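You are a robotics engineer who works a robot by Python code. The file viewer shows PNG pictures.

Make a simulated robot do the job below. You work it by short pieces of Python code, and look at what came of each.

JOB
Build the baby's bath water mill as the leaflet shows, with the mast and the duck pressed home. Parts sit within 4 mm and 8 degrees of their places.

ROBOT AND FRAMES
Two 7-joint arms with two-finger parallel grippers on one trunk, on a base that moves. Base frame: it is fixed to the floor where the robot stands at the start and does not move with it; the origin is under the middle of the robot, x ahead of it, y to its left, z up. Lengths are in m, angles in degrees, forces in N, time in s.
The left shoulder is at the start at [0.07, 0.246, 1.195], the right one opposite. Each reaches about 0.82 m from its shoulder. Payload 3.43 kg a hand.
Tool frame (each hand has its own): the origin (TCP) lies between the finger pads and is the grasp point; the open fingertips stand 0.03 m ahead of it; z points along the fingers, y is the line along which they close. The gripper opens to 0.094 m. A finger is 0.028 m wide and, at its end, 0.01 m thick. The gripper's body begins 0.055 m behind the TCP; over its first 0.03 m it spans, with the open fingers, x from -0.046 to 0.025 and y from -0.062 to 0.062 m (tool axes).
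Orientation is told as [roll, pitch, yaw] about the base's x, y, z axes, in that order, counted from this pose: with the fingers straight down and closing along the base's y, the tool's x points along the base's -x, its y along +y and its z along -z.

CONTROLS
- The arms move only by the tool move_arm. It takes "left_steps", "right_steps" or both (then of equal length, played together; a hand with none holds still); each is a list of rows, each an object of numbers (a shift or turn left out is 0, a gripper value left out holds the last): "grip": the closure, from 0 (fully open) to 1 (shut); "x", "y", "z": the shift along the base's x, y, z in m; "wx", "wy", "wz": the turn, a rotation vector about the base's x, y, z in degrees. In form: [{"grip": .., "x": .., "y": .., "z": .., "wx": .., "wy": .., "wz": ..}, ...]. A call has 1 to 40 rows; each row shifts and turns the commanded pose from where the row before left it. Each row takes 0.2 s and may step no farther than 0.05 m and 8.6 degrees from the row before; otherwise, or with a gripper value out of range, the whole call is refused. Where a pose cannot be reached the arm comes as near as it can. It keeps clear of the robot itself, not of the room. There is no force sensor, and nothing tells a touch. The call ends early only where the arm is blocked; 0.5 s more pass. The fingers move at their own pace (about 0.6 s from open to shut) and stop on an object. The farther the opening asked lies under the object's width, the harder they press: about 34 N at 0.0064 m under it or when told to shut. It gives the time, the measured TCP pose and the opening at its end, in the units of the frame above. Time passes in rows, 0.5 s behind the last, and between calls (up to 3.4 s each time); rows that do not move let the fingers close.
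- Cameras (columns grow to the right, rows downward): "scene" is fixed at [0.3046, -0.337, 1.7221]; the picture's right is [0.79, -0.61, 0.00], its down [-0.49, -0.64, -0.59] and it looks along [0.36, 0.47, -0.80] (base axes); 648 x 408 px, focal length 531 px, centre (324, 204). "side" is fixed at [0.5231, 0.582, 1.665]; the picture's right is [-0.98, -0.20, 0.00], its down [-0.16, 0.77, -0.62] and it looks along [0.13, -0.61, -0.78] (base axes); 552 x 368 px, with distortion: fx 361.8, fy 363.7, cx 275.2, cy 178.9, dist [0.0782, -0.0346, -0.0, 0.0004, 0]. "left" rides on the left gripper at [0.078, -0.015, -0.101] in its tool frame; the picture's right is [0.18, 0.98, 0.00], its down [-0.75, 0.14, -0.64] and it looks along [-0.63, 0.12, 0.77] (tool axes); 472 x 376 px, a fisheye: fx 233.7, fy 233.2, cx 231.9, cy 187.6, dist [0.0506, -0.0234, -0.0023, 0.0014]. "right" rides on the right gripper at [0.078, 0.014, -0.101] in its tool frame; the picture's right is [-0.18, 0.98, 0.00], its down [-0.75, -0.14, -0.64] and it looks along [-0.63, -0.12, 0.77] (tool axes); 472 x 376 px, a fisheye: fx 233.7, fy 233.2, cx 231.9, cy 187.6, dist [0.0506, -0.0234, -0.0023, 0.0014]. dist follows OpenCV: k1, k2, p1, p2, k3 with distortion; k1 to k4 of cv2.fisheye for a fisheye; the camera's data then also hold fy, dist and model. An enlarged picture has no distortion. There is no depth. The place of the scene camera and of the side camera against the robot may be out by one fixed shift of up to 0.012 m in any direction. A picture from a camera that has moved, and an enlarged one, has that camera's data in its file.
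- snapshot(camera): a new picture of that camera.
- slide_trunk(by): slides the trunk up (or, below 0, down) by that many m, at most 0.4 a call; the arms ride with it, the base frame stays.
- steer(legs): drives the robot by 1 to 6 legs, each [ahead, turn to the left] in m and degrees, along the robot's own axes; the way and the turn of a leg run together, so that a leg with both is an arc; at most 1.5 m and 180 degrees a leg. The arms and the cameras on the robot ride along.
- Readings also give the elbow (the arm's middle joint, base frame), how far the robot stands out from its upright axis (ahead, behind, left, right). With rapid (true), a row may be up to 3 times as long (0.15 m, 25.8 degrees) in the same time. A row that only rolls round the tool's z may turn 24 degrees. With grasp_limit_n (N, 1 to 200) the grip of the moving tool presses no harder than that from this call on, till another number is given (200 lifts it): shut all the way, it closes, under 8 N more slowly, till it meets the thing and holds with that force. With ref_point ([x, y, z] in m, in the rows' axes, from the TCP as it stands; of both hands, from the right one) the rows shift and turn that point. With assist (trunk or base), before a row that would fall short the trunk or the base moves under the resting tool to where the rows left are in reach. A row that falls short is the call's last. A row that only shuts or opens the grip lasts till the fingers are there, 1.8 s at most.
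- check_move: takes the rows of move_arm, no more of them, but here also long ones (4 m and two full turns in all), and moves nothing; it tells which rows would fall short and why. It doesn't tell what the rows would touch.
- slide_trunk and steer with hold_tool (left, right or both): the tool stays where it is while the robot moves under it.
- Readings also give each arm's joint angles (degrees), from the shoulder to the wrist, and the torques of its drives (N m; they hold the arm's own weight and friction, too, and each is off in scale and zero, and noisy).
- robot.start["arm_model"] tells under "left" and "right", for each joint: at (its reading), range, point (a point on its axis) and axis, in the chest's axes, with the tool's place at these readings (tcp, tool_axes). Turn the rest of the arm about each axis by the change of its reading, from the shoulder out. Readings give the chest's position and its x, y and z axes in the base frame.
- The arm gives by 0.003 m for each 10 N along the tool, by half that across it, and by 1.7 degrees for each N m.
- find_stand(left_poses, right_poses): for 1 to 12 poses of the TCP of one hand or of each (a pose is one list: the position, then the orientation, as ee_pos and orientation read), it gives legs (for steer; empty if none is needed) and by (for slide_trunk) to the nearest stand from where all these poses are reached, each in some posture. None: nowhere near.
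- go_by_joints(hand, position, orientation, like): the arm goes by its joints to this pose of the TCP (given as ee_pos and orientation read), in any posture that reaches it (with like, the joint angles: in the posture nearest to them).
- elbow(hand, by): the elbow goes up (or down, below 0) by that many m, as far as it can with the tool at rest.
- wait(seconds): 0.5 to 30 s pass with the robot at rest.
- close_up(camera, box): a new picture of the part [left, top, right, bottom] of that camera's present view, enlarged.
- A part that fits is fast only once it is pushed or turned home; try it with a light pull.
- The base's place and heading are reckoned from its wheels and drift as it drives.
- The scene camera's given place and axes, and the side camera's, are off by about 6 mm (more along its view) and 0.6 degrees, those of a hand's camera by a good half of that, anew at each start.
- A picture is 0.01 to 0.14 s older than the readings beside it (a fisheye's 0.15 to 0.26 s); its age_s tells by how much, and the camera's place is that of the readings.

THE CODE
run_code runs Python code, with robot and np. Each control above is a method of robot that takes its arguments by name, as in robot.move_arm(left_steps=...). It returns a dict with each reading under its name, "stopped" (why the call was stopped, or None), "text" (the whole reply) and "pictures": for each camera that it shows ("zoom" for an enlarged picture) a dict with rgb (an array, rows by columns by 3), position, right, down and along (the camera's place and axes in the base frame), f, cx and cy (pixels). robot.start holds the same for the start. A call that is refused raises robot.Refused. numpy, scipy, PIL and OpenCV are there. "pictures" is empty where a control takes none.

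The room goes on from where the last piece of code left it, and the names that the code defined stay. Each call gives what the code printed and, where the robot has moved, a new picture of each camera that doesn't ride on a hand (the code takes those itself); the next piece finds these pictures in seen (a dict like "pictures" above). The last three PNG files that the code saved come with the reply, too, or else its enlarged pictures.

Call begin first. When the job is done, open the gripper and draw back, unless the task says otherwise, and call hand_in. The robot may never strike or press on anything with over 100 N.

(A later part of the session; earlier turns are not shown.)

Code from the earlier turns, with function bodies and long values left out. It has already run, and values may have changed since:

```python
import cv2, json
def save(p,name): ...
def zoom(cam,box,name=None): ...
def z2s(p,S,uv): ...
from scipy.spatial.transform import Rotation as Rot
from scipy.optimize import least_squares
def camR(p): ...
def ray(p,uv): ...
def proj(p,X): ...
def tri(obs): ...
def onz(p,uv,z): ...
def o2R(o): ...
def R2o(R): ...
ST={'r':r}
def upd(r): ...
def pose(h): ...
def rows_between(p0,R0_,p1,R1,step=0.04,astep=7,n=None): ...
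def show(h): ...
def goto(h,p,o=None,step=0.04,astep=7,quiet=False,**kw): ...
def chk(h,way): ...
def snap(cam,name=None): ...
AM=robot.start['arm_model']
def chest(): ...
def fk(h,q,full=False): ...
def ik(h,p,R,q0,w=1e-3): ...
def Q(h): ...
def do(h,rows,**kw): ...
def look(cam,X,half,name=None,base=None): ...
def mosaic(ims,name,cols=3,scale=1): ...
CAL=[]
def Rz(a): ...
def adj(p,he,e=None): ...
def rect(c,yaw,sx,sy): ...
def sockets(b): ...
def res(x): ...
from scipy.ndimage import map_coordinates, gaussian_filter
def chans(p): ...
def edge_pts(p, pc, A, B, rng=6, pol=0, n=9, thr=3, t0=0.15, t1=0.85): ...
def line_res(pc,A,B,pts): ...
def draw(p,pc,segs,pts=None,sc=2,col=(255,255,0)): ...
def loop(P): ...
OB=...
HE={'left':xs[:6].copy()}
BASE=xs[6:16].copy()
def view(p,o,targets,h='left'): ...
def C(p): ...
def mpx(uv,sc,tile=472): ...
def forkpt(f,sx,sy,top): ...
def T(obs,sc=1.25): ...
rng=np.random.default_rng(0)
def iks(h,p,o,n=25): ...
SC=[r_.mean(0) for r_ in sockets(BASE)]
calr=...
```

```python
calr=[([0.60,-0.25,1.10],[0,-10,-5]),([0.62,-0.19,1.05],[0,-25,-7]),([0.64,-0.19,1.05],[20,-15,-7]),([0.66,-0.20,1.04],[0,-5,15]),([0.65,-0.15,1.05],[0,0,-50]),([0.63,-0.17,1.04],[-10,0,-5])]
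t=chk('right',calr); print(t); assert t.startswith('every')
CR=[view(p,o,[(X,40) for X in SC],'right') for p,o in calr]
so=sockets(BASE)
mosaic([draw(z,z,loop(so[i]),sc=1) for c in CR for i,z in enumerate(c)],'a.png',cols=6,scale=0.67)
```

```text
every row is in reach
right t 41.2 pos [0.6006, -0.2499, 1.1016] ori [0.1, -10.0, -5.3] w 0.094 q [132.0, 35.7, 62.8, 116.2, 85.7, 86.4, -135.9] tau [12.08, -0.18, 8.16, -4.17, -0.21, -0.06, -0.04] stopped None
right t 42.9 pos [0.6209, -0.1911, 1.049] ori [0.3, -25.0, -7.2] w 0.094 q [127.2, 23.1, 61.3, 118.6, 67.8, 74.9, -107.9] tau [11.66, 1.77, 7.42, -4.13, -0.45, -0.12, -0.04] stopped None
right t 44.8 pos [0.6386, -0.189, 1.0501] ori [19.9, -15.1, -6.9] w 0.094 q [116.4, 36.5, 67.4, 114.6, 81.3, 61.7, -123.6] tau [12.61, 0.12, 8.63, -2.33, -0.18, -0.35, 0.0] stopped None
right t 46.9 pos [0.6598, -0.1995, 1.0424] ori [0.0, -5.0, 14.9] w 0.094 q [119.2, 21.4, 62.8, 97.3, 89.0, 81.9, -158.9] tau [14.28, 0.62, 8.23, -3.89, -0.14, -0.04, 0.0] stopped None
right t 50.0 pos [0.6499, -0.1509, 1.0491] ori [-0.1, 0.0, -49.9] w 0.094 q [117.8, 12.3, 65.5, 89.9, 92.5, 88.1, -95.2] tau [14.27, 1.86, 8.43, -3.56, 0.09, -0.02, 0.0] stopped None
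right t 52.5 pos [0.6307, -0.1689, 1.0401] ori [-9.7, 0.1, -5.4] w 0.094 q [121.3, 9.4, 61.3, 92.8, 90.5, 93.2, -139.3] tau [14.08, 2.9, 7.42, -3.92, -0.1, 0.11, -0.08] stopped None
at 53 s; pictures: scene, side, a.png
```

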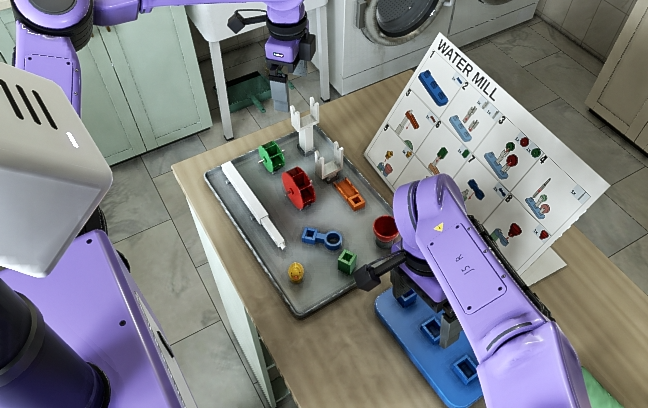

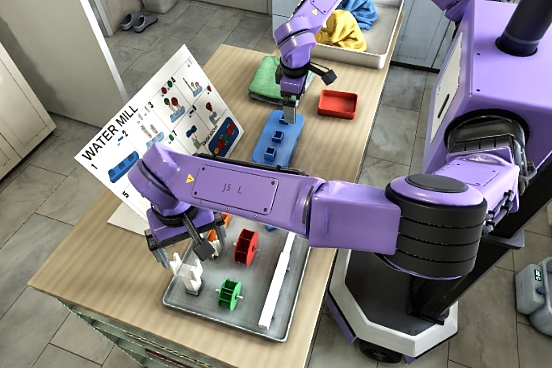

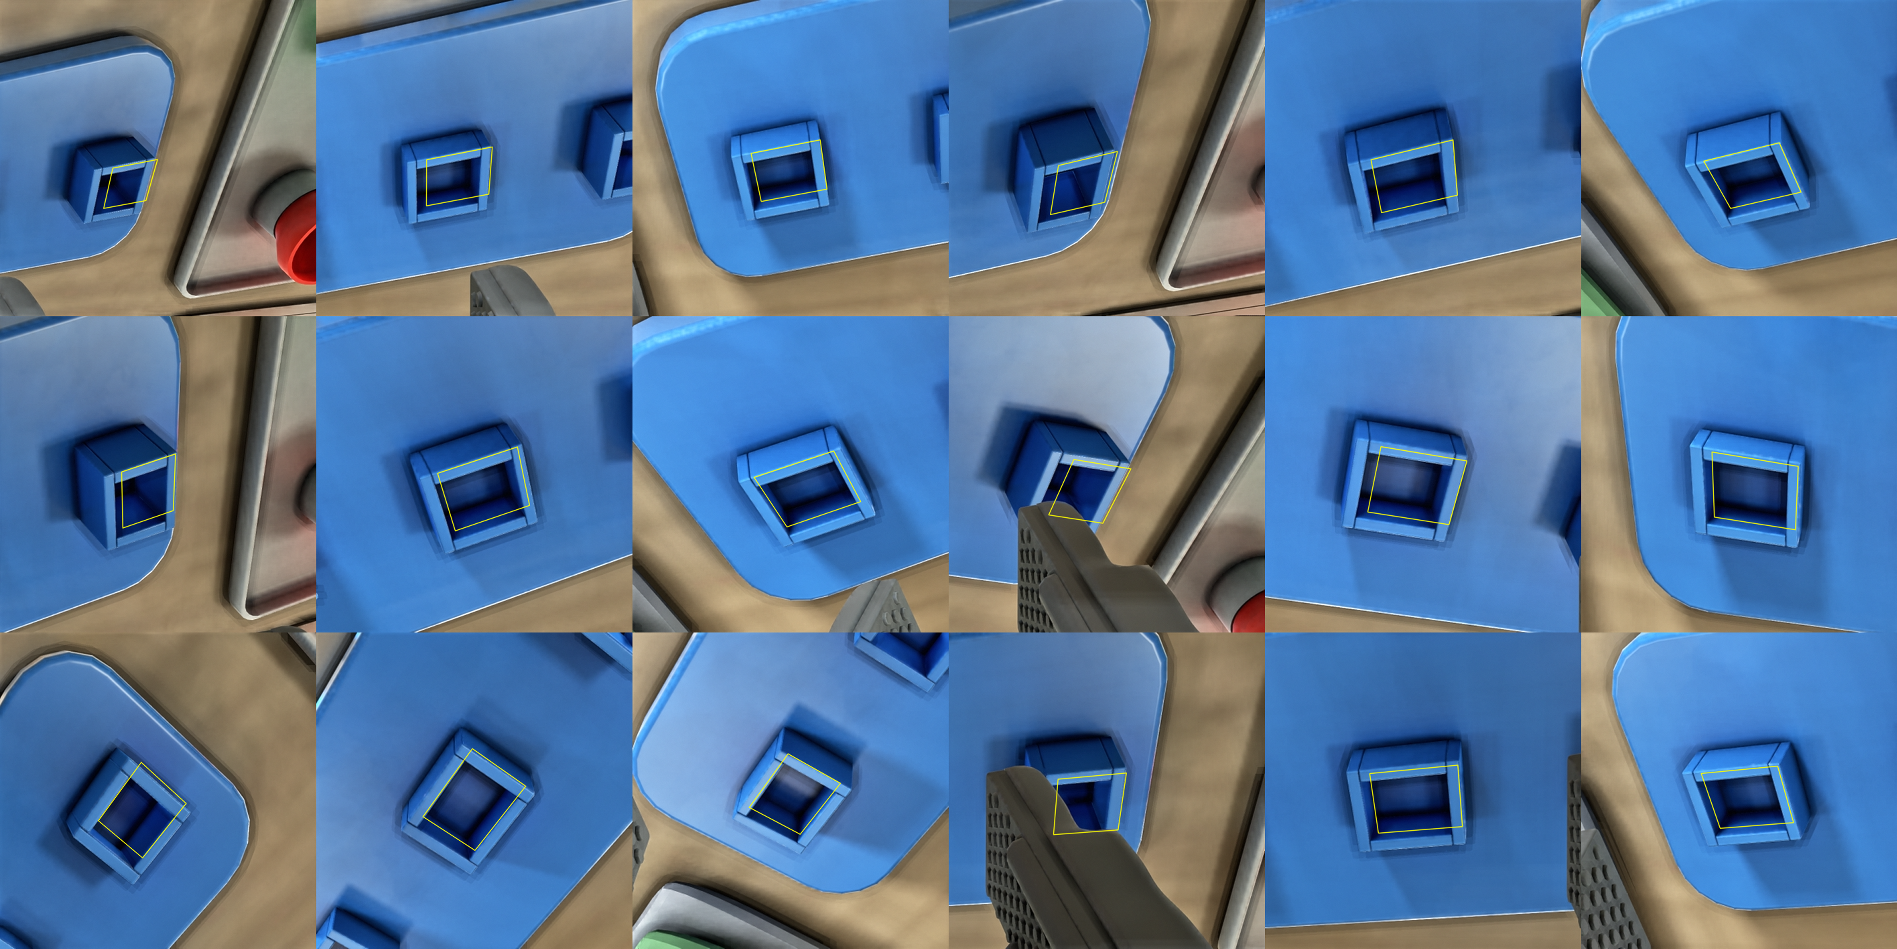

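```python
def best_shift(p,pc,segs,R_=30,pol=-1):
    g=np.mean(chans(p),0); gy,gx=np.gradient(gaussian_filter(g,1.2)); P=[];Nn=[]
    for A,B in segs:
        a,b=proj(pc,[A,B]); d=(b-a)/np.linalg.norm(b-a)
        for t in np.linspace(.05,.95,14): P.append(a+(b-a)*t); Nn.append([-d[1],d[0]])
    P=np.array(P);Nn=np.array(Nn); best=(-1e9,0,0)
    for dx in range(-R_,R_+1):
        for dy in range(-R_,R_+1):
            I=np.clip(np.round(P+[dx,dy]).astype(int),0,[g.shape[1]-1,g.shape[0]-1])
            v=pol*(gx[I[:,1],I[:,0]]*Nn[:,0]+gy[I[:,1],I[:,0]]*Nn[:,1]); sc=np.sum(np.sqrt(np.clip(v,0,None)))
            if sc>best[0]: best=(sc,dx,dy)
    return best[1:]
def shifted(pc,d): q=dict(pc); q['cx']=pc['cx']+d[0]; q['cy']=pc['cy']+d[1]; return q
OBR=[]
for v,c in enumerate(CR):
    for i,p in enumerate(c):
        if (v,i) in [(3,0),(5,0)]: continue
        d=best_shift(p,p,loop(so[i])); pc=shifted(p,d)
        for k,(A,B) in enumerate(loop(so[i])):
            pts=edge_pts(p,pc,A,B,rng=5,pol=-1)
            if len(pts)>3: OBR.append((v,i,k,pts))
def res3(x):
    so=sockets(x[12:22]); E=x[22:].reshape(-1,6); out=[]; Cc={}
    for v,s_,k,pts in OB:
        if (v,s_) not in Cc: Cc[v,s_]=adj(CAL[v]['z'][s_],x[:6],E[v])
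        out+=list(line_res(Cc[v,s_],so[s_][k],so[s_][(k+1)%4],pts)/1.5)
    for v,s_,k,pts in OBR:
        if (v+7,s_) not in Cc: Cc[v+7,s_]=adj(CR[v][s_],x[6:12],E[v+7])
        out+=list(line_res(Cc[v+7,s_],so[s_][k],so[s_][(k+1)%4],pts)/1.5)
    return np.r_[out,x[:3]/4,x[3:6]/0.4,x[6:9]/4,x[9:12]/0.4,(E[:,:3]/0.5).ravel(),(E[:,3:]/0.06).ravel()]
s=least_squares(res3,np.r_[HE['left'],np.zeros(6),BASE,np.zeros(78)],loss='soft_l1',f_scale=1.5); x3=s.x
print(x3[:6],x3[6:12],x3[12:22]); print(x3[22:].reshape(-1,6)); print(np.sqrt(np.mean(s.fun[:-90]**2))*1.5)
HE['left']=x3[:6].copy(); HE['right']=x3[6:12].copy(); BASE=x3[12:22].copy(); so=sockets(BASE); SC=[r_.mean(0) for r_ in so]
goto('right',[0.555,-0.215,1.02],[0,-30,-5]); 
goto('right',[0.555,-0.215,0.93],[0,-30,-5]); snap('right','a.png')
```

```text
[-1.9788 -3.4503 -2.0986 -0.0302 -0.3803  0.1449] [ 2.4778  1.7809 -4.261   0.5647 -0.1371  0.1167] [ 675.6542 -174.9538  896.1255   -5.1821   77.2346   80.3203    9.9359   20.5627   20.8993   26.961 ]
[[-1.2106 -1.2007  0.5823 -0.0086  0.0136 -0.0232]
 [ 0.0782 -0.7945 -0.3421 -0.0266 -0.0049 -0.0107]
 [ 0.8371  0.4031 -0.1714  0.0255 -0.0272 -0.0063]
 [ 0.1753 -0.2596  0.0246 -0.0106 -0.0039  0.0054]
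 [ 0.357   0.6111 -0.3047  0.0195 -0.0135  0.0207]
 [-0.5057 -0.0754  0.0335 -0.0173  0.0145  0.0061]
 [ 0.1445  0.0585  0.5045 -0.0055 -0.0114  0.0057]
 [ 0.0964  0.2187 -0.0289  0.0035 -0.0026  0.0176]
 [-0.3919 -0.0173  0.7805  0.0333  0.0036 -0.0085]
 [-0.2496 -0.515  -0.3177 -0.0353  0.0102  0.0076]
 [ 1.0804  0.9623 -0.1239  0.0328 -0.0257 -0.0217]
 [-0.292   0.3386 -0.0689  0.0156  0.0163 -0.0209]
 [-0.0701 -0.0538 -0.2125 -0.0185  0.01    0.0304]]
0.4332584247890155
right t 54.6 pos [0.5556, -0.2148, 1.0221] ori [0.0, -29.9, -5.2] w 0.094 q [132.0, 26.8, 55.6, 136.6, 55.4, 72.5, -91.5] tau [10.2, 0.15, 6.44, -3.43, -0.3, 0.12, -0.1] stopped None
right t 55.8 pos [0.5531, -0.2157, 0.9289] ori [0.2, -30.1, -5.1] w 0.094 q [120.1, 18.8, 46.6, 133.4, 37.1, 69.3, -76.7] tau [10.57, 1.27, 5.73, -1.3, -0.43, 0.07, -0.03] stopped None
at 56 s; pictures: scene, side, a.png
```

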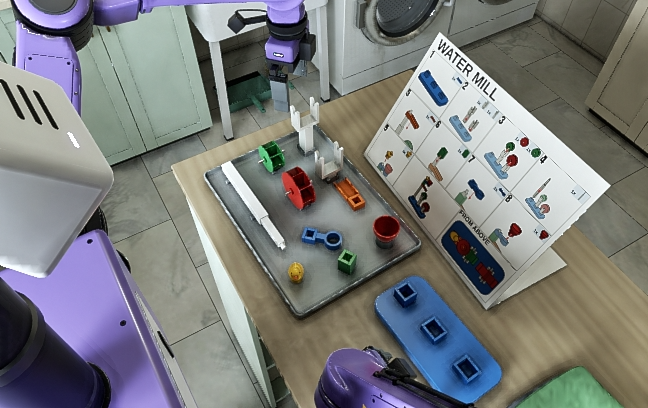

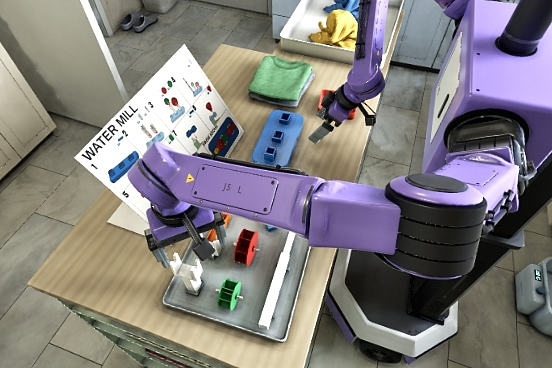

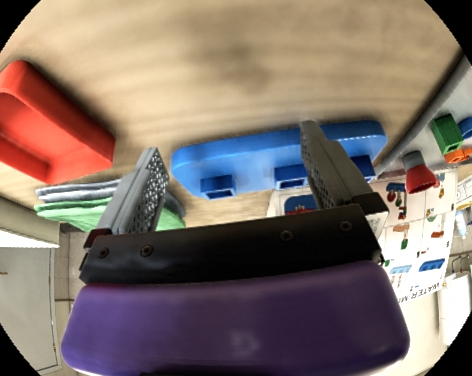

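```python
way=[([0.74,0.25,1.09],[0,0,20]),([0.7626,0.2138,1.04],[0,0,84.1]),([0.7626,0.2138,0.93],[0,0,84.1]),([0.7626,0.2138,1.06],[0,0,84.1]),([0.668,-0.255,1.06],[0,0,84.8]),([0.668,-0.255,0.95],[0,0,84.8])]
t=chk('left',way); print(t); assert t.startswith('every')
goto('left',*way[0]); goto('left',[0.7626,0.2138,1.06],[0,0,84.1]); goto('left',[0.7626,0.2138,1.00],[0,0,84.1])
def grip_for(w): return float(np.clip(1-w/0.094,0,1))
do('left',[{'grip':grip_for(0.072)}]); show('left')
FSc=np.array([0.7626,0.2138,0.915])
ims=[]
for st in [{'x':0.0},{'x':0.0},{'x':0.0005},{'x':0.0005},{'x':-0.0005},{'x':-0.0005}]:
    do('left',[st,{'x':0.0}]); print(ST['r']['left_ee_pos'],ST['r']['left_orientation'],ST['r']['chest position'])
    p=zoom('left',[195,75,295,175]); p['cam']='left'; p['tcp']=pose('left'); ims.append(p)
def gray(p): return np.asarray(p['rgb'],np.float32).mean(2)
for p in ims[1:]:
    print(cv2.phaseCorrelate(gray(ims[0])[60:400,130:340].copy(),gray(p)[60:400,130:340].copy(),cv2.createHanningWindow((210,340),cv2.CV_32F)),p['f'])
save(ims[-1],'a.png'); snap('left','b.png')
```

```text
every row is in reach
left t 58.6 pos [0.7406, 0.2501, 1.0906] ori [0.0, 0.3, 20.3] w 0.0939 q [153.2, 35.9, 3.8, 88.5, -14.4, -79.2, 52.2] tau [10.87, -8.1, 4.27, -5.53, 0.09, 0.32, 0.14] stopped None
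left t 61.2 pos [0.762, 0.2147, 1.061] ori [0.1, 0.1, 84.1] w 0.0939 q [145.6, 18.5, -5.1, 86.0, 4.4, -68.1, 102.6] tau [12.33, -4.39, 1.75, -6.22, -0.01, 0.3, 0.1] stopped None
left t 62.3 pos [0.7617, 0.2125, 0.9986] ori [-0.1, -0.4, 84.0] w 0.0939 q [138.9, 19.2, -4.4, 87.1, 0.6, -58.8, 100.3] tau [13.54, -3.99, 1.54, -5.25, -0.04, 0.29, 0.14] stopped None
left t 62.9 pos [0.7616, 0.2131, 1.0004] ori [-0.1, -0.4, 84.0] w 0.0719 q [139.1, 19.1, -4.5, 87.2, 0.6, -58.8, 100.4] tau [13.41, -4.0, 1.67, -5.67, -0.01, 0.22, 0.06] stopped None
[0.7617, 0.2131, 1.0004] [-0.1, -0.4, 84.0] [0.1736, -0.1023, 1.195]
[0.7617, 0.2131, 1.0003] [-0.1, -0.4, 84.0] [0.1736, -0.1023, 1.195]
[0.762, 0.2133, 0.9994] [-0.1, -0.4, 84.0] [0.1736, -0.1022, 1.195]
[0.7626, 0.2136, 1.0001] [-0.1, -0.4, 84.0] [0.1737, -0.1022, 1.195]
[0.7626, 0.2135, 0.9999] [-0.1, -0.4, 84.0] [0.1737, -0.1022, 1.195]
[0.7622, 0.2136, 0.9998] [-0.1, -0.4, 84.0] [0.1736, -0.1023, 1.195]
((-0.17078259590931566, 0.17014995409672906), 0.8870230498137297) 990.4
((-0.21772589621559746, 0.1853693521155435), 0.8931349719012225) 990.4
((8.10380217844687, 0.5620440815425525), 0.837355128924052) 990.4
((8.505592655123635, 0.9323952779120646), 0.8000687187100635) 990.4
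((6.651352517553846, 1.6107881959270003), 0.8076712674074212) 990.4
at 66 s; pictures: scene, side, a.png, b.png
```

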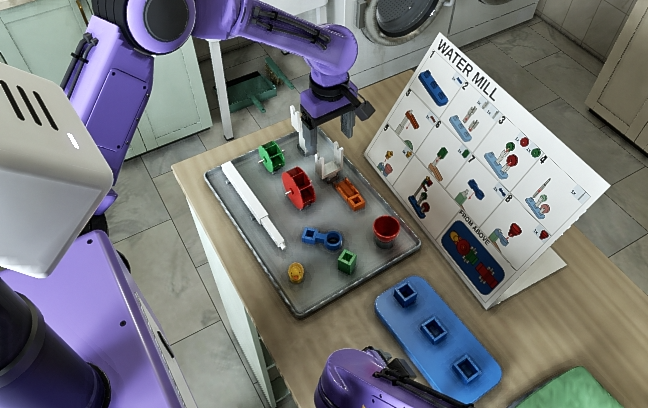

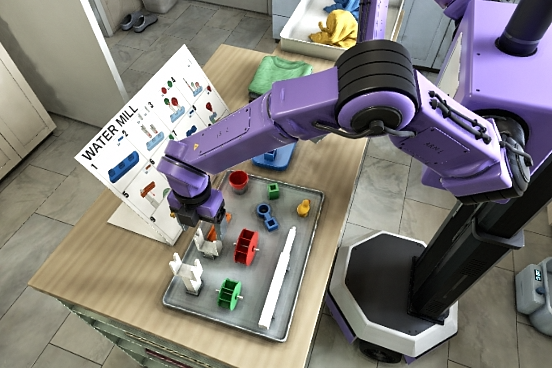

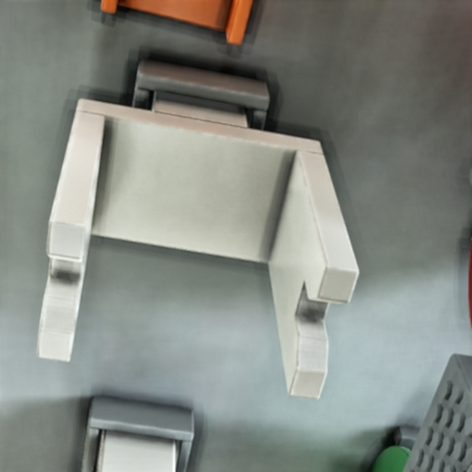

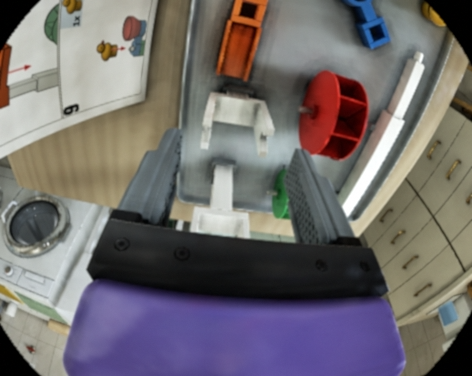

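```python
def zl():
    p=zoom('left',[195,75,295,175]); p['cam']='left'; p['tcp']=pose('left'); return p
win=cv2.createHanningWindow((330,260),cv2.CV_32F)
ref=zl(); P0=pose('left')[0]
def sh(p): return np.array(cv2.phaseCorrelate(gray(ref)[30:290,40:370].copy(),gray(p)[30:290,40:370].copy(),win)[0])
Xr=np.array([0.7626,0.2138,0.885]); c=C(ref)
J=np.array([(proj(c,Xr-d)-proj(c,Xr))[0] for d in np.eye(3)*0.001]).T; print(J)
cmd=np.zeros(3)
for ax,sq in [(0,[.5]*5+[-.5]*8+[.5]*3),(1,[.5]*5+[-.5]*8+[.5]*3)]:
    for d in sq:
        do('left',[{'xyz'[ax]:d/1000}]); cmd[ax]+=d
        p=zl(); print(cmd,'read',np.round((pose('left')[0]-P0)*1000,1),'seen',np.round(np.linalg.solve(J[:,:2],sh(p)),2),ST['r']['left_orientation'])
```

```text
[[ 4.5509  0.3696 -0.0117]
 [ 0.3418 -4.4927 -1.7546]]
[0.5 0.  0. ] read [0. 0. 0.] seen [-0.82  0.09] [-0.1, -0.4, 84.0]
[1. 0. 0.] read [ 0.1 -0.6 -0.9] seen [-0.77  0.02] [-0.1, -0.4, 84.0]
[1.5 0.  0. ] read [ 1.3  0.7 -0.1] seen [0.71 0.26] [-0.1, -0.4, 84.0]
[2. 0. 0.] read [ 1.2  0.5 -0.3] seen [0.87 0.25] [-0.1, -0.4, 84.0]
[2.5 0.  0. ] read [ 2.7 -0.7  0.1] seen [0.9  0.15] [-0.1, -0.4, 84.0]
[2. 0. 0.] read [ 2.9 -0.9  0.1] seen [ 1.58 -0.59] [-0.1, -0.4, 84.0]
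[1.5 0.  0. ] read [ 0.4  0.1 -1.6] seen [ 1.61 -0.61] [-0.1, -0.4, 84.0]
[1. 0. 0.] read [ 0.2  0.1 -1.6] seen [ 0.68 -0.66] [-0.1, -0.4, 84.0]
[0.5 0.  0. ] read [ 0.3  0.  -1.1] seen [ 0.49 -0.71] [-0.1, -0.4, 84.0]
[0. 0. 0.] read [-0.2 -0.4 -1.3] seen [-0.11  0.01] [-0.1, -0.4, 84.0]
[-0.5  0.   0. ] read [-2.  -0.8 -0.9] seen [-0.58 -0.71] [-0.1, -0.4, 84.0]
[-1.  0.  0.] read [-2.3 -0.6 -0.8] seen [-1.18  0.33] [-0.1, -0.4, 84.0]
[-1.5  0.   0. ] read [-2.2  0.6 -0.6] seen [-1.48  0.2 ] [-0.1, -0.4, 84.0]
[-1.  0.  0.] read [-2.1  0.6 -0.6] seen [-2.65  0.24] [-0.1, -0.4, 84.0]
[-0.5  0.   0. ] read [-0.9 -0.6  0.5] seen [-2.06  0.04] [-0.1, -0.4, 84.0]
[0. 0. 0.] read [-1.  -0.7  0.5] seen [-1.38 -0.51] [-0.1, -0.4, 84.0]
[0.  0.5 0. ] read [-1.   0.4 -0.4] seen [-1.43 -0.43] [-0.1, -0.4, 84.0]
[0. 1. 0.] read [-0.9  0.5 -0.5] seen [-0.68  0.39] [-0.1, -0.4, 84.0]
[0.  1.5 0. ] read [-0.9  0.5 -0.5] seen [-0.74  0.4 ] [-0.1, -0.4, 84.0]
[0. 2. 0.] read [-1.   1.4 -1.9] seen [-0.71  0.41] [-0.1, -0.4, 84.0]
[0.  2.5 0. ] read [-0.2  2.6 -0.8] seen [-1.25  1.16] [-0.1, -0.4, 84.0]
[0. 2. 0.] read [-0.1  2.8 -0.9] seen [-0.57  2.03] [-0.1, -0.4, 84.0]
[0.  1.5 0. ] read [-1.   0.5  0.9] seen [-0.9   1.69] [-0.1, -0.4, 84.0]
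[0. 1. 0.] read [-1.1  0.1  0.5] seen [-1.28  1.02] [-0.1, -0.4, 84.0]
[0.  0.5 0. ] read [-1.2  0.   0.5] seen [-1.33  0.91] [-0.1, -0.4, 84.0]
[0. 0. 0.] read [-0.5 -0.4 -0.8] seen [-1.27  0.9 ] [-0.1, -0.4, 84.0]
[ 0.  -0.5  0. ] read [-0.3 -0.7 -0.8] seen [-0.95 -0.66] [-0.1, -0.4, 84.0]
[ 0. -1.  0.] read [ 0.9 -1.8 -0.4] seen [-0.21 -0.78] [-0.1, -0.4, 84.0]
[ 0.  -1.5  0. ] read [-0.5 -0.6  0.1] seen [-0.63 -1.61] [-0.1, -0.4, 84.0]
[ 0. -1.  0.] read [-0.5 -0.6  0.1] seen [-0.79 -1.57] [-0.1, -0.4, 84.0]
[ 0.  -0.5  0. ] read [-0.5 -0.6  0.2] seen [-0.76 -1.57] [-0.1, -0.4, 84.0]
[0. 0. 0.] read [-0.5  0.3 -1.5] seen [-0.77 -1.48] [-0.1, -0.4, 84.0]
at 79 s; pictures: scene, side, 239_zoom.png, 241_zoom.png, 243_zoom.png
```

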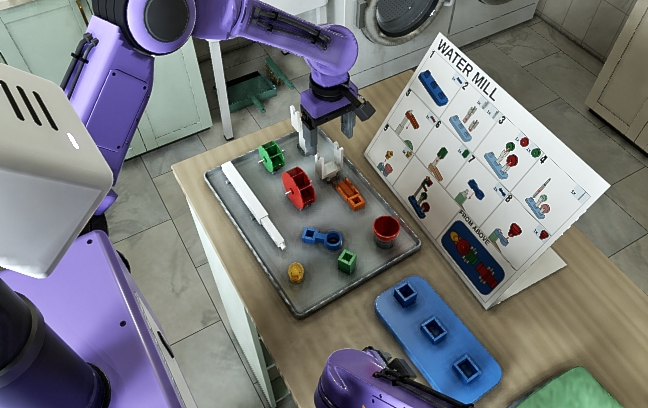

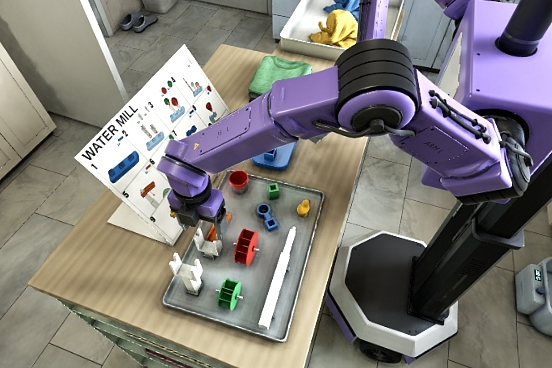

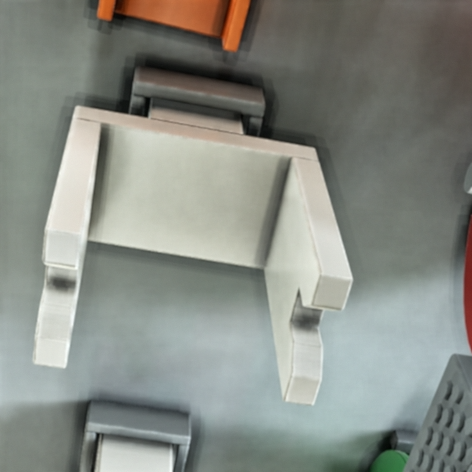

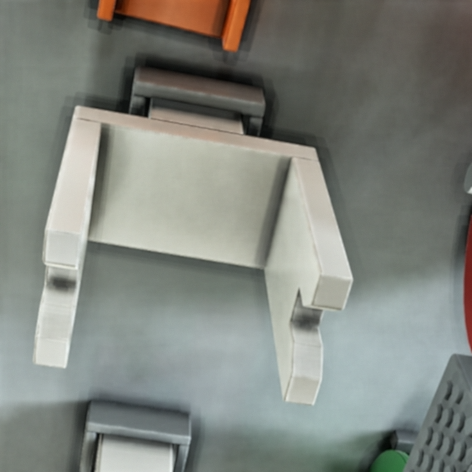

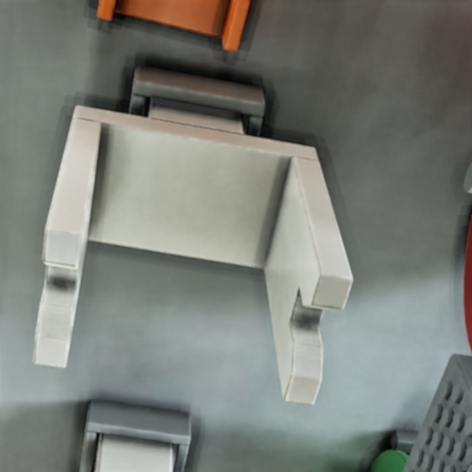

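```python
def settle(s=0.7): return upd(robot.wait(seconds=s))
settle(1.0); ref=zl(); P0=pose('left')[0]; cmd=np.zeros(3)
for ax,sq in [(0,[0,0,.4,.4,.4,.4,-.4,-.4,-.4,-.4]),(1,[.4,.4,.4,.4,-.4,-.4,-.4,-.4,0,0])]:
    for d in sq:
        do('left',[{'xyz'[ax]:d/1000}]); cmd[ax]+=d; settle()
        p=zl(); print(cmd,'read',np.round((pose('left')[0]-P0)*1000,1),'seen',np.round(np.linalg.solve(J[:,:2],sh(p)),2),ST['r']['left_orientation'],ST['r']['t'])
save(p,'a.png')
```

```text
[0. 0. 0.] read [0. 0. 0.] seen [0.01 0.01] [-0.1, -0.4, 84.0] 81.4
[0. 0. 0.] read [0. 0. 0.] seen [-0.01 -0.01] [-0.1, -0.4, 84.0] 82.4
[0.4 0.  0. ] read [0. 0. 0.] seen [ 0.03 -0.01] [-0.1, -0.4, 84.0] 83.4
[0.8 0.  0. ] read [ 0.8 -1.3  0.7] seen [1.59 0.2 ] [-0.1, -0.4, 84.0] 84.7
[1.2 0.  0. ] read [ 0.8 -1.4  0.7] seen [1.57 0.19] [-0.1, -0.4, 84.0] 85.6
[1.6 0.  0. ] read [ 0.8 -1.4  0.7] seen [1.55 0.19] [-0.1, -0.4, 84.0] 86.6
[1.2 0.  0. ] read [ 0.8 -1.3  0.7] seen [1.56 0.21] [-0.1, -0.4, 84.0] 87.6
[0.8 0.  0. ] read [ 0.3 -0.7  0.6] seen [0.28 0.4 ] [-0.1, -0.4, 84.0] 88.8
[0.4 0.  0. ] read [ 0.4 -0.6  0.5] seen [0.3  0.39] [-0.1, -0.4, 84.0] 89.8
[0. 0. 0.] read [ 0.4 -0.6  0.5] seen [0.31 0.39] [-0.1, -0.4, 84.0] 90.8
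[0.  0.4 0. ] read [-0.6 -0.3  1.1] seen [-0.44  0.17] [-0.1, -0.4, 84.0] 92.2
[0.  0.8 0. ] read [-0.2 -0.5  0.7] seen [-1.07  0.83] [-0.1, -0.4, 84.0] 93.3
[0.  1.2 0. ] read [-0.2 -0.5  0.7] seen [-1.07  0.84] [-0.1, -0.4, 84.0] 94.3
[0.  1.6 0. ] read [-1.   2.5  2.5] seen [-0.22  1.73] [-0.1, -0.4, 84.0] 95.5
[0.  1.2 0. ] read [-1.   2.4  2.5] seen [-0.24  1.71] [-0.1, -0.4, 84.0] 96.4
[0.  0.8 0. ] read [ 0.6 -1.1  1.7] seen [-0.01  0.8 ] [-0.1, -0.4, 84.0] 97.8
[0.  0.4 0. ] read [ 0.6 -1.1  1.7] seen [-0.01  0.79] [-0.1, -0.4, 84.0] 98.8
[0. 0. 0.] read [ 0.6 -1.1  1.7] seen [-0.02  0.8 ] [-0.1, -0.4, 84.0] 99.8
[0. 0. 0.] read [ 0.6 -1.1  1.7] seen [-0.02  0.76] [-0.1, -0.4, 84.0] 100.8
[0. 0. 0.] read [ 0.6 -1.1  1.7] seen [-0.02  0.8 ] [-0.1, -0.4, 84.0] 101.8
at 102 s; pictures: scene, side, a.png
```

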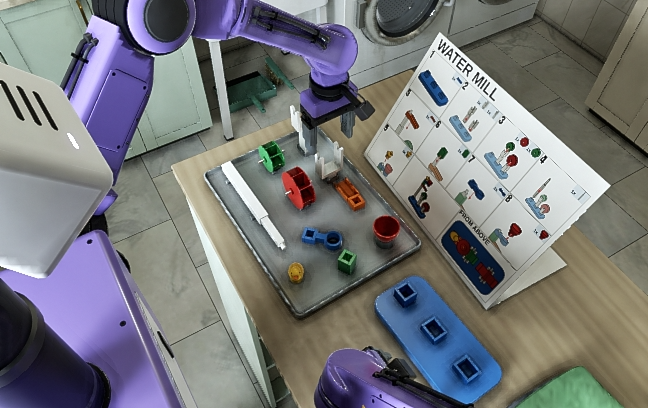

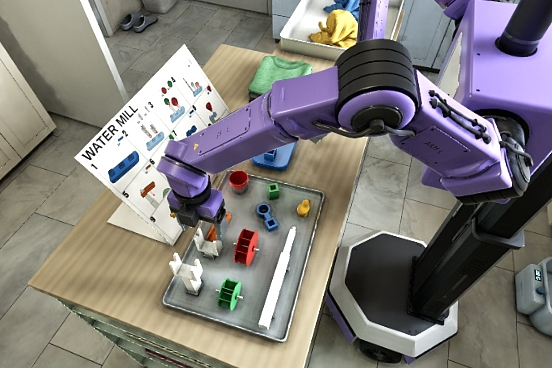

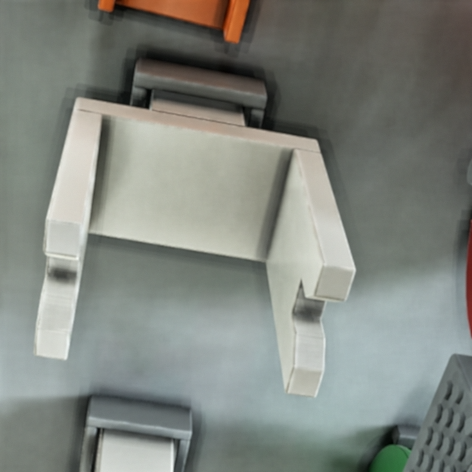

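```python
def zr():
    p=zoom('right',[180,150,260,230]); p['cam']='right'; p['tcp']=pose('right'); return p
ref=zl(); rr=zr(); P0=pose('left')[0]; q0=Q('left')
w2=cv2.createHanningWindow((300,200),cv2.CV_32F)
for d in [0.002,0.002,-0.002,-0.002,0.0005,-0.0005,0.01,-0.01]:
    r=upd(robot.slide_trunk(by=d)); settle()
    p=zl(); p2=zr(); s_=sh(p)
    print(d,'read',np.round((pose('left')[0]-P0)*1000,1),'px',np.round(s_,1),'as x,z',np.round(np.linalg.solve(J[:,[0,2]],s_),2),ST['r']['chest position'],np.round(Q('left')-q0,1),np.round(cv2.phaseCorrelate(gray(rr)[100:300,80:380].copy(),gray(p2)[100:300,80:380].copy(),w2)[0],1))
save(p2,'a.png')
```

```text
0.002 read [ 0.4 -0.2  2.4] px [3.9 0.1] as x,z [0.85 0.14] [0.1736, -0.1023, 1.195] [ 0.  -0.1  0.  -0.2  0.1 -0.4  0.1] [ -1.5 -10.3]
0.002 read [-0.8  0.6  3. ] px [-0. -2.] as x,z [0.   1.15] [0.1732, -0.1008, 1.1972] [ 0.   0.4  0.5  0.  -0.9 -0.3  0.7] [ -2.7 -19.5]
-0.002 read [ 1.  -0.4  0.9] px [1.4 0.7] as x,z [ 0.3  -0.36] [0.1732, -0.1007, 1.1972] [-0.3  0.4  0.5 -0.1 -0.9  0.   0.6] [ 0.6 -9.4]
-0.002 read [-0.2  0.1  0. ] px [2.3 3.8] as x,z [ 0.51 -2.06] [0.1732, -0.1007, 1.1972] [-0.6  0.4  0.5 -0.1 -1.   0.3  0.5] [0.5 1.4]
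0.0005 read [ 0.5 -0.1  0.2] px [3.1 2. ] as x,z [ 0.67 -1.04] [0.1731, -0.1008, 1.1972] [-0.5  0.4  0.5 -0.2 -0.9  0.2  0.5] [-0.2 -3.6]
-0.0005 read [0.4 0.  0.1] px [2.9 2. ] as x,z [ 0.63 -1.02] [0.1732, -0.1008, 1.1972] [-0.5  0.4  0.5 -0.2 -0.9  0.2  0.5] [-0.1 -3.3]
0.01 read [ 0.6  0.2 10. ] px [  3.8 -12.1] as x,z [0.86 7.04] [0.1739, -0.1023, 1.2029] [ 0.   0.5  0.6 -0.1 -1.  -0.4  0.8] [ -4.5 -50.6]
-0.01 read [-0.5  0.6 -1.2] px [2.9 1.7] as x,z [ 0.63 -0.85] [0.1737, -0.1014, 1.1955] [-0.2  0.7  0.7 -0.2 -1.3 -0.2  0.9] [3.2 0.2]
at 113 s; pictures: scene, side, a.png
```

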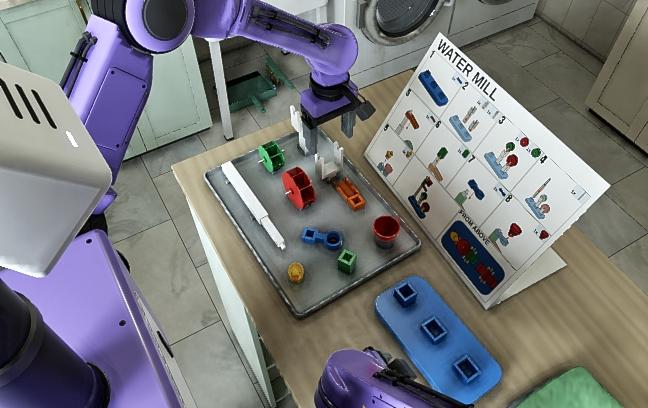

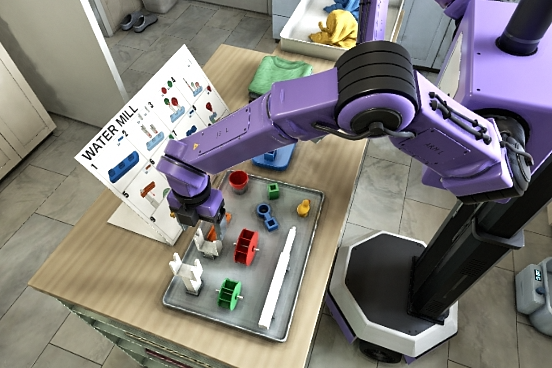

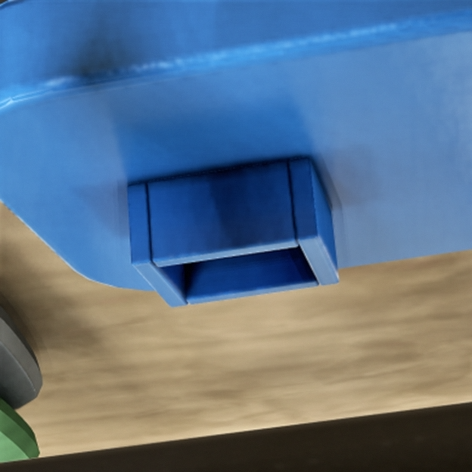

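```python
def Tm(p,R): M=np.eye(4); M[:3,:3]=R; M[:3,3]=p; return M
def P6(v): return Tm(np.array(v[:3])/1000,Rot.from_euler('xyz',v[3:6],degrees=True).as_matrix())
def V6(M): return np.r_[M[:3,3]*1000,Rot.from_matrix(M[:3,:3]).as_euler('xyz',degrees=True)]
def ap(M,X): return np.array(X,float)/1000@M[:3,:3].T+M[:3,3]   # local mm -> world m
def box_edges(lo,hi,which='xyz'):
    E=[]
    for a in range(3):
        if 'xyz'[a] not in which: continue
        b,c=(a+1)%3,(a+2)%3
        for u in(lo[b],hi[b]):
            for v in(lo[c],hi[c]):
                A=np.zeros(3);B=np.zeros(3);A[a]=lo[a];B[a]=hi[a];A[b]=B[b]=u;A[c]=B[c]=v;E.append((A,B))
    return E
def hidden(cam,X,occ):
    # occ: list of (M,lo,hi); X world points (n,3)
    h=np.zeros(len(X),bool)
    for M,lo,hi in occ:
        o=(cam-M[:3,3])@M[:3,:3]*1000; x=(X-M[:3,3])@M[:3,:3]*1000; d=x-o+1e-9
        t1=(np.array(lo)+.05-o)/d; t2=(np.array(hi)-.05-o)/d
        tn=np.minimum(t1,t2).max(1); tf=np.maximum(t1,t2).min(1)
        h|=(tn<tf)&(tn<1)&(tf>0)
    return h
def finger_occ(p):
    if 'tcp' not in p: return []
    M=Tm(*p['tcp']); w=p.get('w',0.094)*500
    return [(M,(-15,w-1,-55),(15,w+14,31)),(M,(-15,-w-14,-55),(15,-w+1,31)),(M,(-46,-65,-95),(19,65,-44))]
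def collect(p,pc,edges,occ,rng=6,dens=12,thr=2.0):
    # edges: list of (A,B[,pol]) world; returns list of (edge index, points)
    out=[]
    for i,e in enumerate(edges):
        A,B=e[0],e[1]; pol=e[2] if len(e)>2 else 0
        cc=(np.array([A,B])-pc['position'])@np.array(pc['along'])
        if cc.min()<0.01: continue
        a,b=proj(pc,[A,B]); Ln=np.linalg.norm(b-a)
        if Ln<14: continue
        n=int(np.clip(Ln/dens,2,24)); m=min(.3,6/Ln); ts=np.linspace(m,1-m,n)
        hid=hidden(np.array(pc['position']),A+ts[:,None]*(B-A),occ); pts=[]
        for t in ts[~hid]:
            tt=t*cc[1]/((1-t)*cc[0]+t*cc[1])
            pts+=edge_pts(p,pc,A,B,rng=rng,pol=pol,n=1,thr=thr,t0=tt,t1=tt)
        if pts: out.append((i,np.array(pts)))
    return out
def drawv(p,pc,edges,occ,obs=None,sc=2,col=(255,255,0),im=None):
    segs=[]
    for e in edges:
        A,B=e[0],e[1]; ts=np.linspace(0,1,21); X=A+ts[:,None]*(B-A); h=hidden(np.array(pc['position']),(X[1:]+X[:-1])/2,occ)
        segs+=[(X[i],X[i+1]) for i in range(20) if not h[i]]
    return draw(p,pc,segs,[q for _,pts in (obs or []) for q in pts],sc,col)
def fitm(pics,model,x0,sig,rngs=(10,6,4,3),name=None,camf=None,sc=2,cols=2):
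    # model(x)->(edges,occ) ; camf(x,i)->camera of picture i
    x0=np.array(x0,float); x=x0.copy(); sig=np.array(sig,float); fr=sig>0
    if camf is None: CC=[C(p) for p in pics]; camf=lambda x,i:CC[i]
    for rg in rngs:
        ed,occ=model(x); obs=[collect(p,camf(x,i),ed,occ+finger_occ(p),rg) for i,p in enumerate(pics)]
        def f(z):
            y=x.copy(); y[fr]=z; ed,_=model(y); out=[]
            for i,ob in enumerate(obs):
                pc=camf(y,i)
                for k,pts in ob: out.append(line_res(pc,ed[k][0],ed[k][1],pts))
            r_=np.concatenate(out); c=max(0.8,rg/4); r_=np.sign(r_)*c*np.sqrt(np.log1p((r_/c)**2))
            return np.r_[r_/1.5,(z-x0[fr])/sig[fr]]
        s=least_squares(f,x[fr],max_nfev=25); x[fr]=s.x
    sd=np.zeros(len(x)); sd[fr]=np.sqrt(np.diag(np.linalg.inv(s.jac.T@s.jac)))
    r_=s.fun[:-fr.sum()]*1.5
    if name:
        ed,occ=model(x); mosaic([drawv(p,camf(x,i),ed,occ+finger_occ(p),obs[i],sc) for i,p in enumerate(pics)],name,cols=min(cols,len(pics)))
    return x,sd,(len(r_),round(float(np.median(np.abs(r_))),2))
def fork_geo(M,stem,top,W=51,t=5.5,pl=4,Y=26,sx=20,sy=26):
    w=W/2;y=Y/2;E=[]
    for s_ in(-1,1):
        for yy in(-y,y):
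            E+=[((s_*w,yy,0),(s_*w,yy,top)),((s_*(w-t),yy,pl),(s_*(w-t),yy,top)),((s_*w,yy,top),(s_*(w-t),yy,top))]
        E+=[((s_*w,-y,0),(s_*w,y,0)),((-w+t,s_*y,pl),(w-t,s_*y,pl)),((-w,s_*y,0),(-sx/2,s_*y,0)),((w,s_*y,0),(sx/2,s_*y,0))]
        for yy in(-1,1):
            for xx in (w,w-t): E.append(((s_*xx,yy*y,top),(s_*xx,yy*(y-5),top)))
    E+=[e for e in box_edges((-sx/2,-sy/2,-stem),(sx/2,sy/2,0)) if not(e[0][2]==0 and e[1][2]==0)]
    occ=[(M,(-w,-y,0),(w,y,pl)),(M,(-w,-y,0),(-w+t,y,top)),(M,(w-t,-y,0),(w,y,top)),(M,(-sx/2,-sy/2,-stem),(sx/2,sy/2,0))]
    return [(ap(M,a),ap(M,b)) for a,b in E],occ
_look=look
def look(cam,X,half,name=None,base=None):
    p=_look(cam,X,half,name,base)
    if cam in('left','right'): p['w']=ST['r'][cam+'_width']
    return p
p=look('left',FSc,48)
def mod(x):
    M=P6(x[:6]); e,o=fork_geo(M,10,x[6],x[7],x[8],x[9]); return e,o+[(M,(-15,-18,-25),(15,18,-9))]
x,sd,q=fitm([p],mod,[762.6,213.8,880.3,0,0,-5.9,62,51.3,5.5,4],[3,3,0.7,0.3,0.3,1,1,.7,1,1],name='a.png'); print(x,sd,q); show('left')
```

```text
[761.9042 212.915  881.1099  -0.0644  -0.0788  -5.4804  62.4275  52.3858   5.9555   7.5537] [0.0934 0.2103 0.5876 0.1996 0.1229 0.1467 0.4898 0.201  0.0869 0.3255] (122, 0.36)
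left t 113.2 pos [0.762, 0.2132, 0.9987] ori [-0.1, -0.4, 84.0] w 0.0719 q [138.7, 19.7, -3.9, 86.7, -0.2, -59.0, 101.0] tau [13.15, -4.11, 2.2, -5.41, 0.04, 0.28, 0.16] stopped None
at 113 s; pictures: a.png
```

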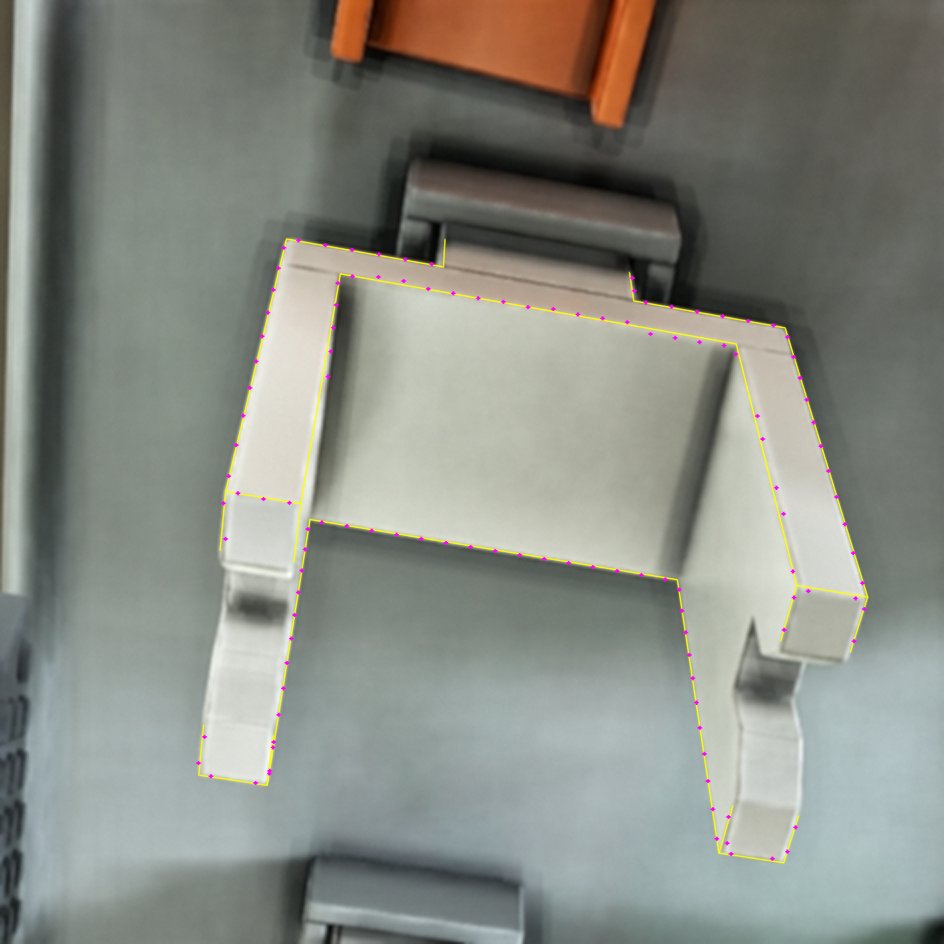

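```python
goto('left',[0.7619,0.2129,0.934],[0,0,84.4],step=0.015); settle()
p=look('left',FSc,70); 
x,sd,q=fitm([p],mod,[761.9,212.9,881,0,0,-5.5,62.2,52,6,7],[3,3,1,0.3,0.3,1,1,.3,.1,1],name='a.png',sc=1.5); print(x,sd,q); show('left')
print('in tool',V6(np.linalg.inv(Tm(*pose('left')))@P6(x[:6])))
snap('left','b.png')
```

```text
left t 114.7 pos [0.7602, 0.2125, 0.9356] ori [0.1, 0.2, 84.4] w 0.0719 q [130.2, 20.2, -3.2, 85.5, -1.5, -50.8, 98.0] tau [13.01, -3.92, 1.43, -5.34, -0.02, 0.31, 0.08] stopped None
[760.8638 213.3679 881.4686  -0.1132  -0.085   -5.3835  62.4809  52.4163   5.9346   8.0627] [0.0902 0.2751 0.575  0.1868 0.118  0.153  0.4247 0.1838 0.0652 0.2854] (137, 0.26)
left t 115.4 pos [0.76, 0.2125, 0.9355] ori [0.0, 0.2, 84.4] w 0.0719 q [130.2, 20.2, -3.2, 85.5, -1.5, -50.7, 98.0] tau [13.66, -3.43, 1.78, -4.84, 0.02, 0.22, 0.1] stopped None
in tool [  -1.1367   -0.775    54.0278 -179.9132    0.0857  -90.2162]
at 115 s; pictures: scene, side, a.png, b.png
```

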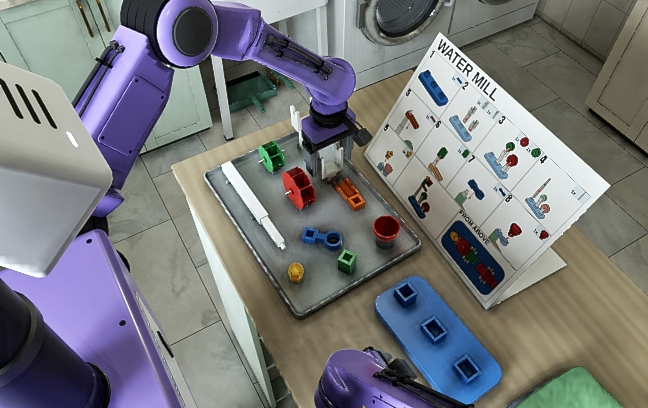

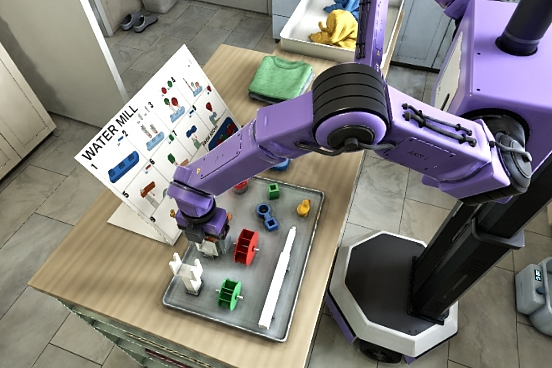

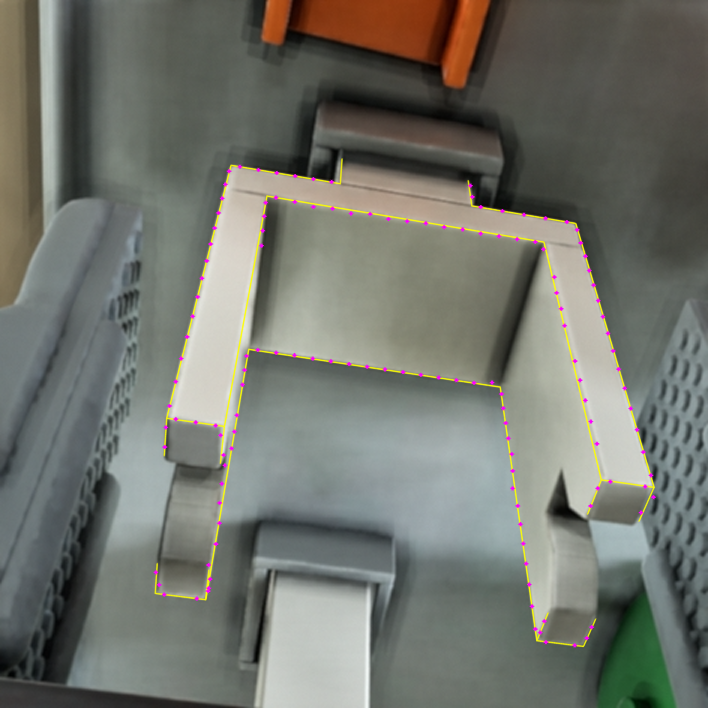

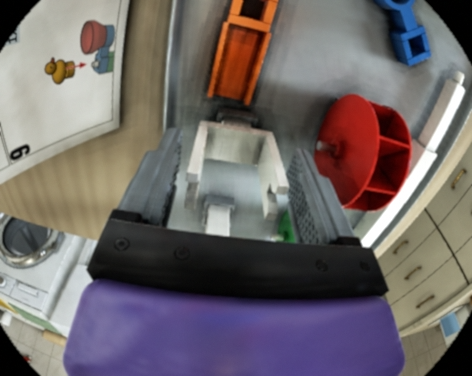

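```python
do('left',[{'x':0.001,'y':0.0007}]); settle()
do('left',[{'grip':1.0}],grasp_limit_n=20); settle(); show('left')
do('left',[{'z':0.005}]*3+[{'z':0.015}]*2); settle(); show('left')
def intool(p,M): return V6(np.linalg.inv(Tm(*p['tcp']))@M)
def toolpt(h,v): return ap(Tm(*pose(h)),v)
p=look('left',toolpt('left',[0,0,40]),62)
def mod_sf(x): return fork_geo(Tm(*p['tcp'])@P6(x[:6]),x[6],x[7],x[8],6,8,26,x[9])
x,sd,q=fitm([p],mod_sf,[-0.5,0,54,180,0,-90,22,62,52,20],[2,2,2,1,1,1,3,.5,.01,.5],name='a.png'); print(x,sd,q)
```

```text
left t 118.2 pos [0.7632, 0.2142, 0.9345] ori [0.1, 0.2, 84.4] w 0.0558 q [129.9, 20.3, -3.2, 85.1, -1.4, -51.0, 97.9] tau [13.75, -3.14, 2.07, -4.94, 0.07, 0.27, 0.14] stopped None
left t 120.4 pos [0.7637, 0.214, 0.9797] ori [0.1, 0.2, 84.4] w 0.0555 q [136.0, 19.5, -4.3, 86.2, 0.8, -56.6, 99.3] tau [13.54, -3.4, 2.0, -5.98, 0.04, 0.23, 0.13] stopped None
[  0.0443   0.9494  54.4133 180.1735   0.73   -89.2136  22.274   61.9272  52.      20.2254] [0.1998 0.0866 0.4179 0.2517 0.1153 0.1813 2.6987 0.4325 0.01   0.3077] (98, 0.48)
at 120 s; pictures: scene, side, a.png
```

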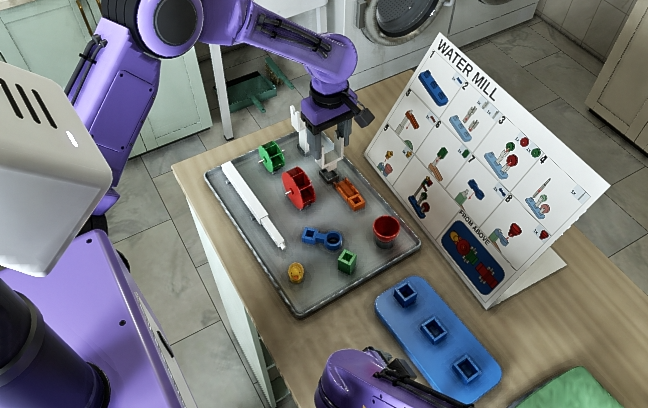

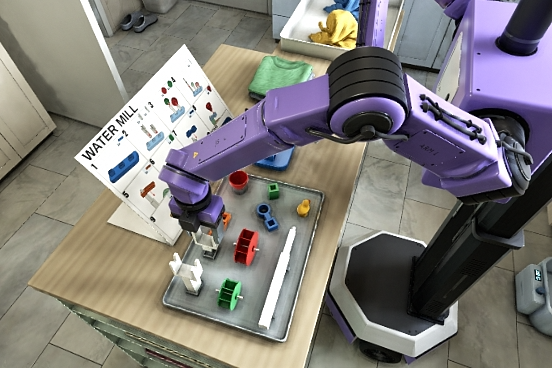

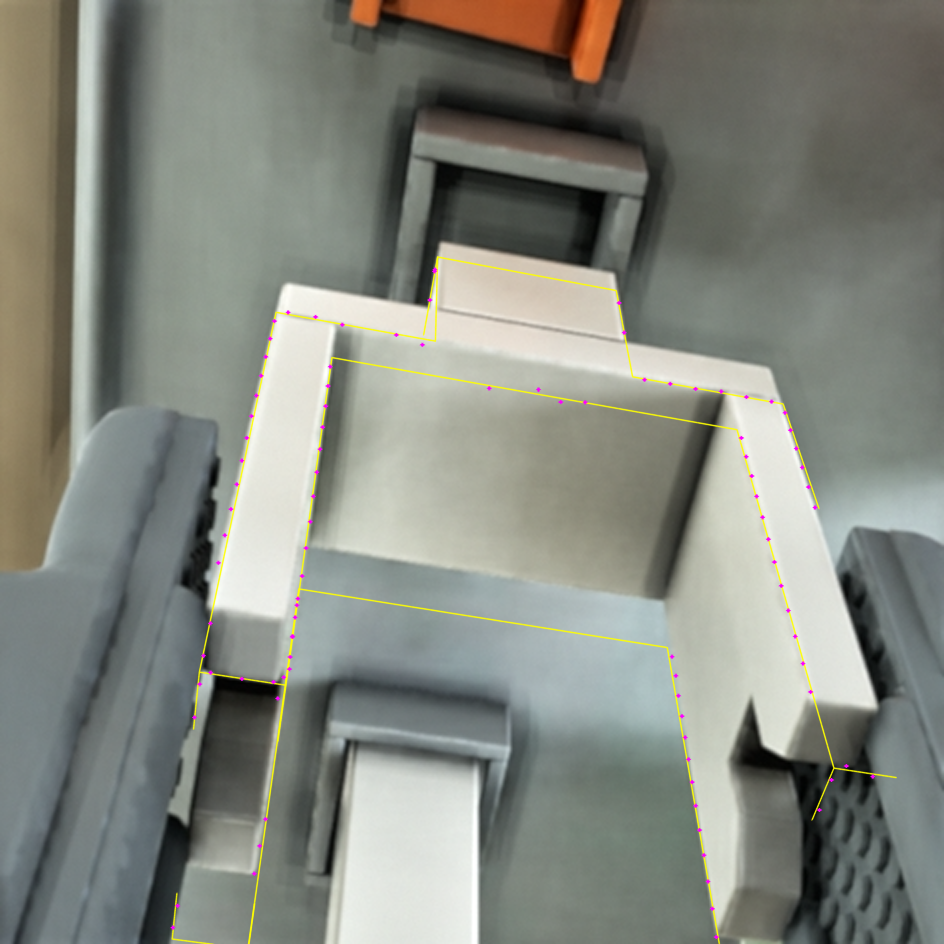

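```python
x,sd,q=fitm([p],mod_sf,[4.5,0.5,54,180,0,-90,22,62,52,20],[4,2,4,2,2,2,3,.5,.01,.5],rngs=(16,10,6,4,3),name='a.png'); print(x,sd,q)
c=toolpt('left',[0,0,25])
look('scene',c,34,'b.png'); look('side',c,31,'c.png')
```

```text
[  0.0444   0.9924  62.5043 180.1542   0.412  -89.6049  19.1217  61.7201  52.0004  20.0763] [0.1958 0.0863 0.4268 0.2346 0.1317 0.1611 0.5248 0.4333 0.01   0.2819] (138, 0.53)
at 120 s; pictures: a.png, b.png, c.png
```

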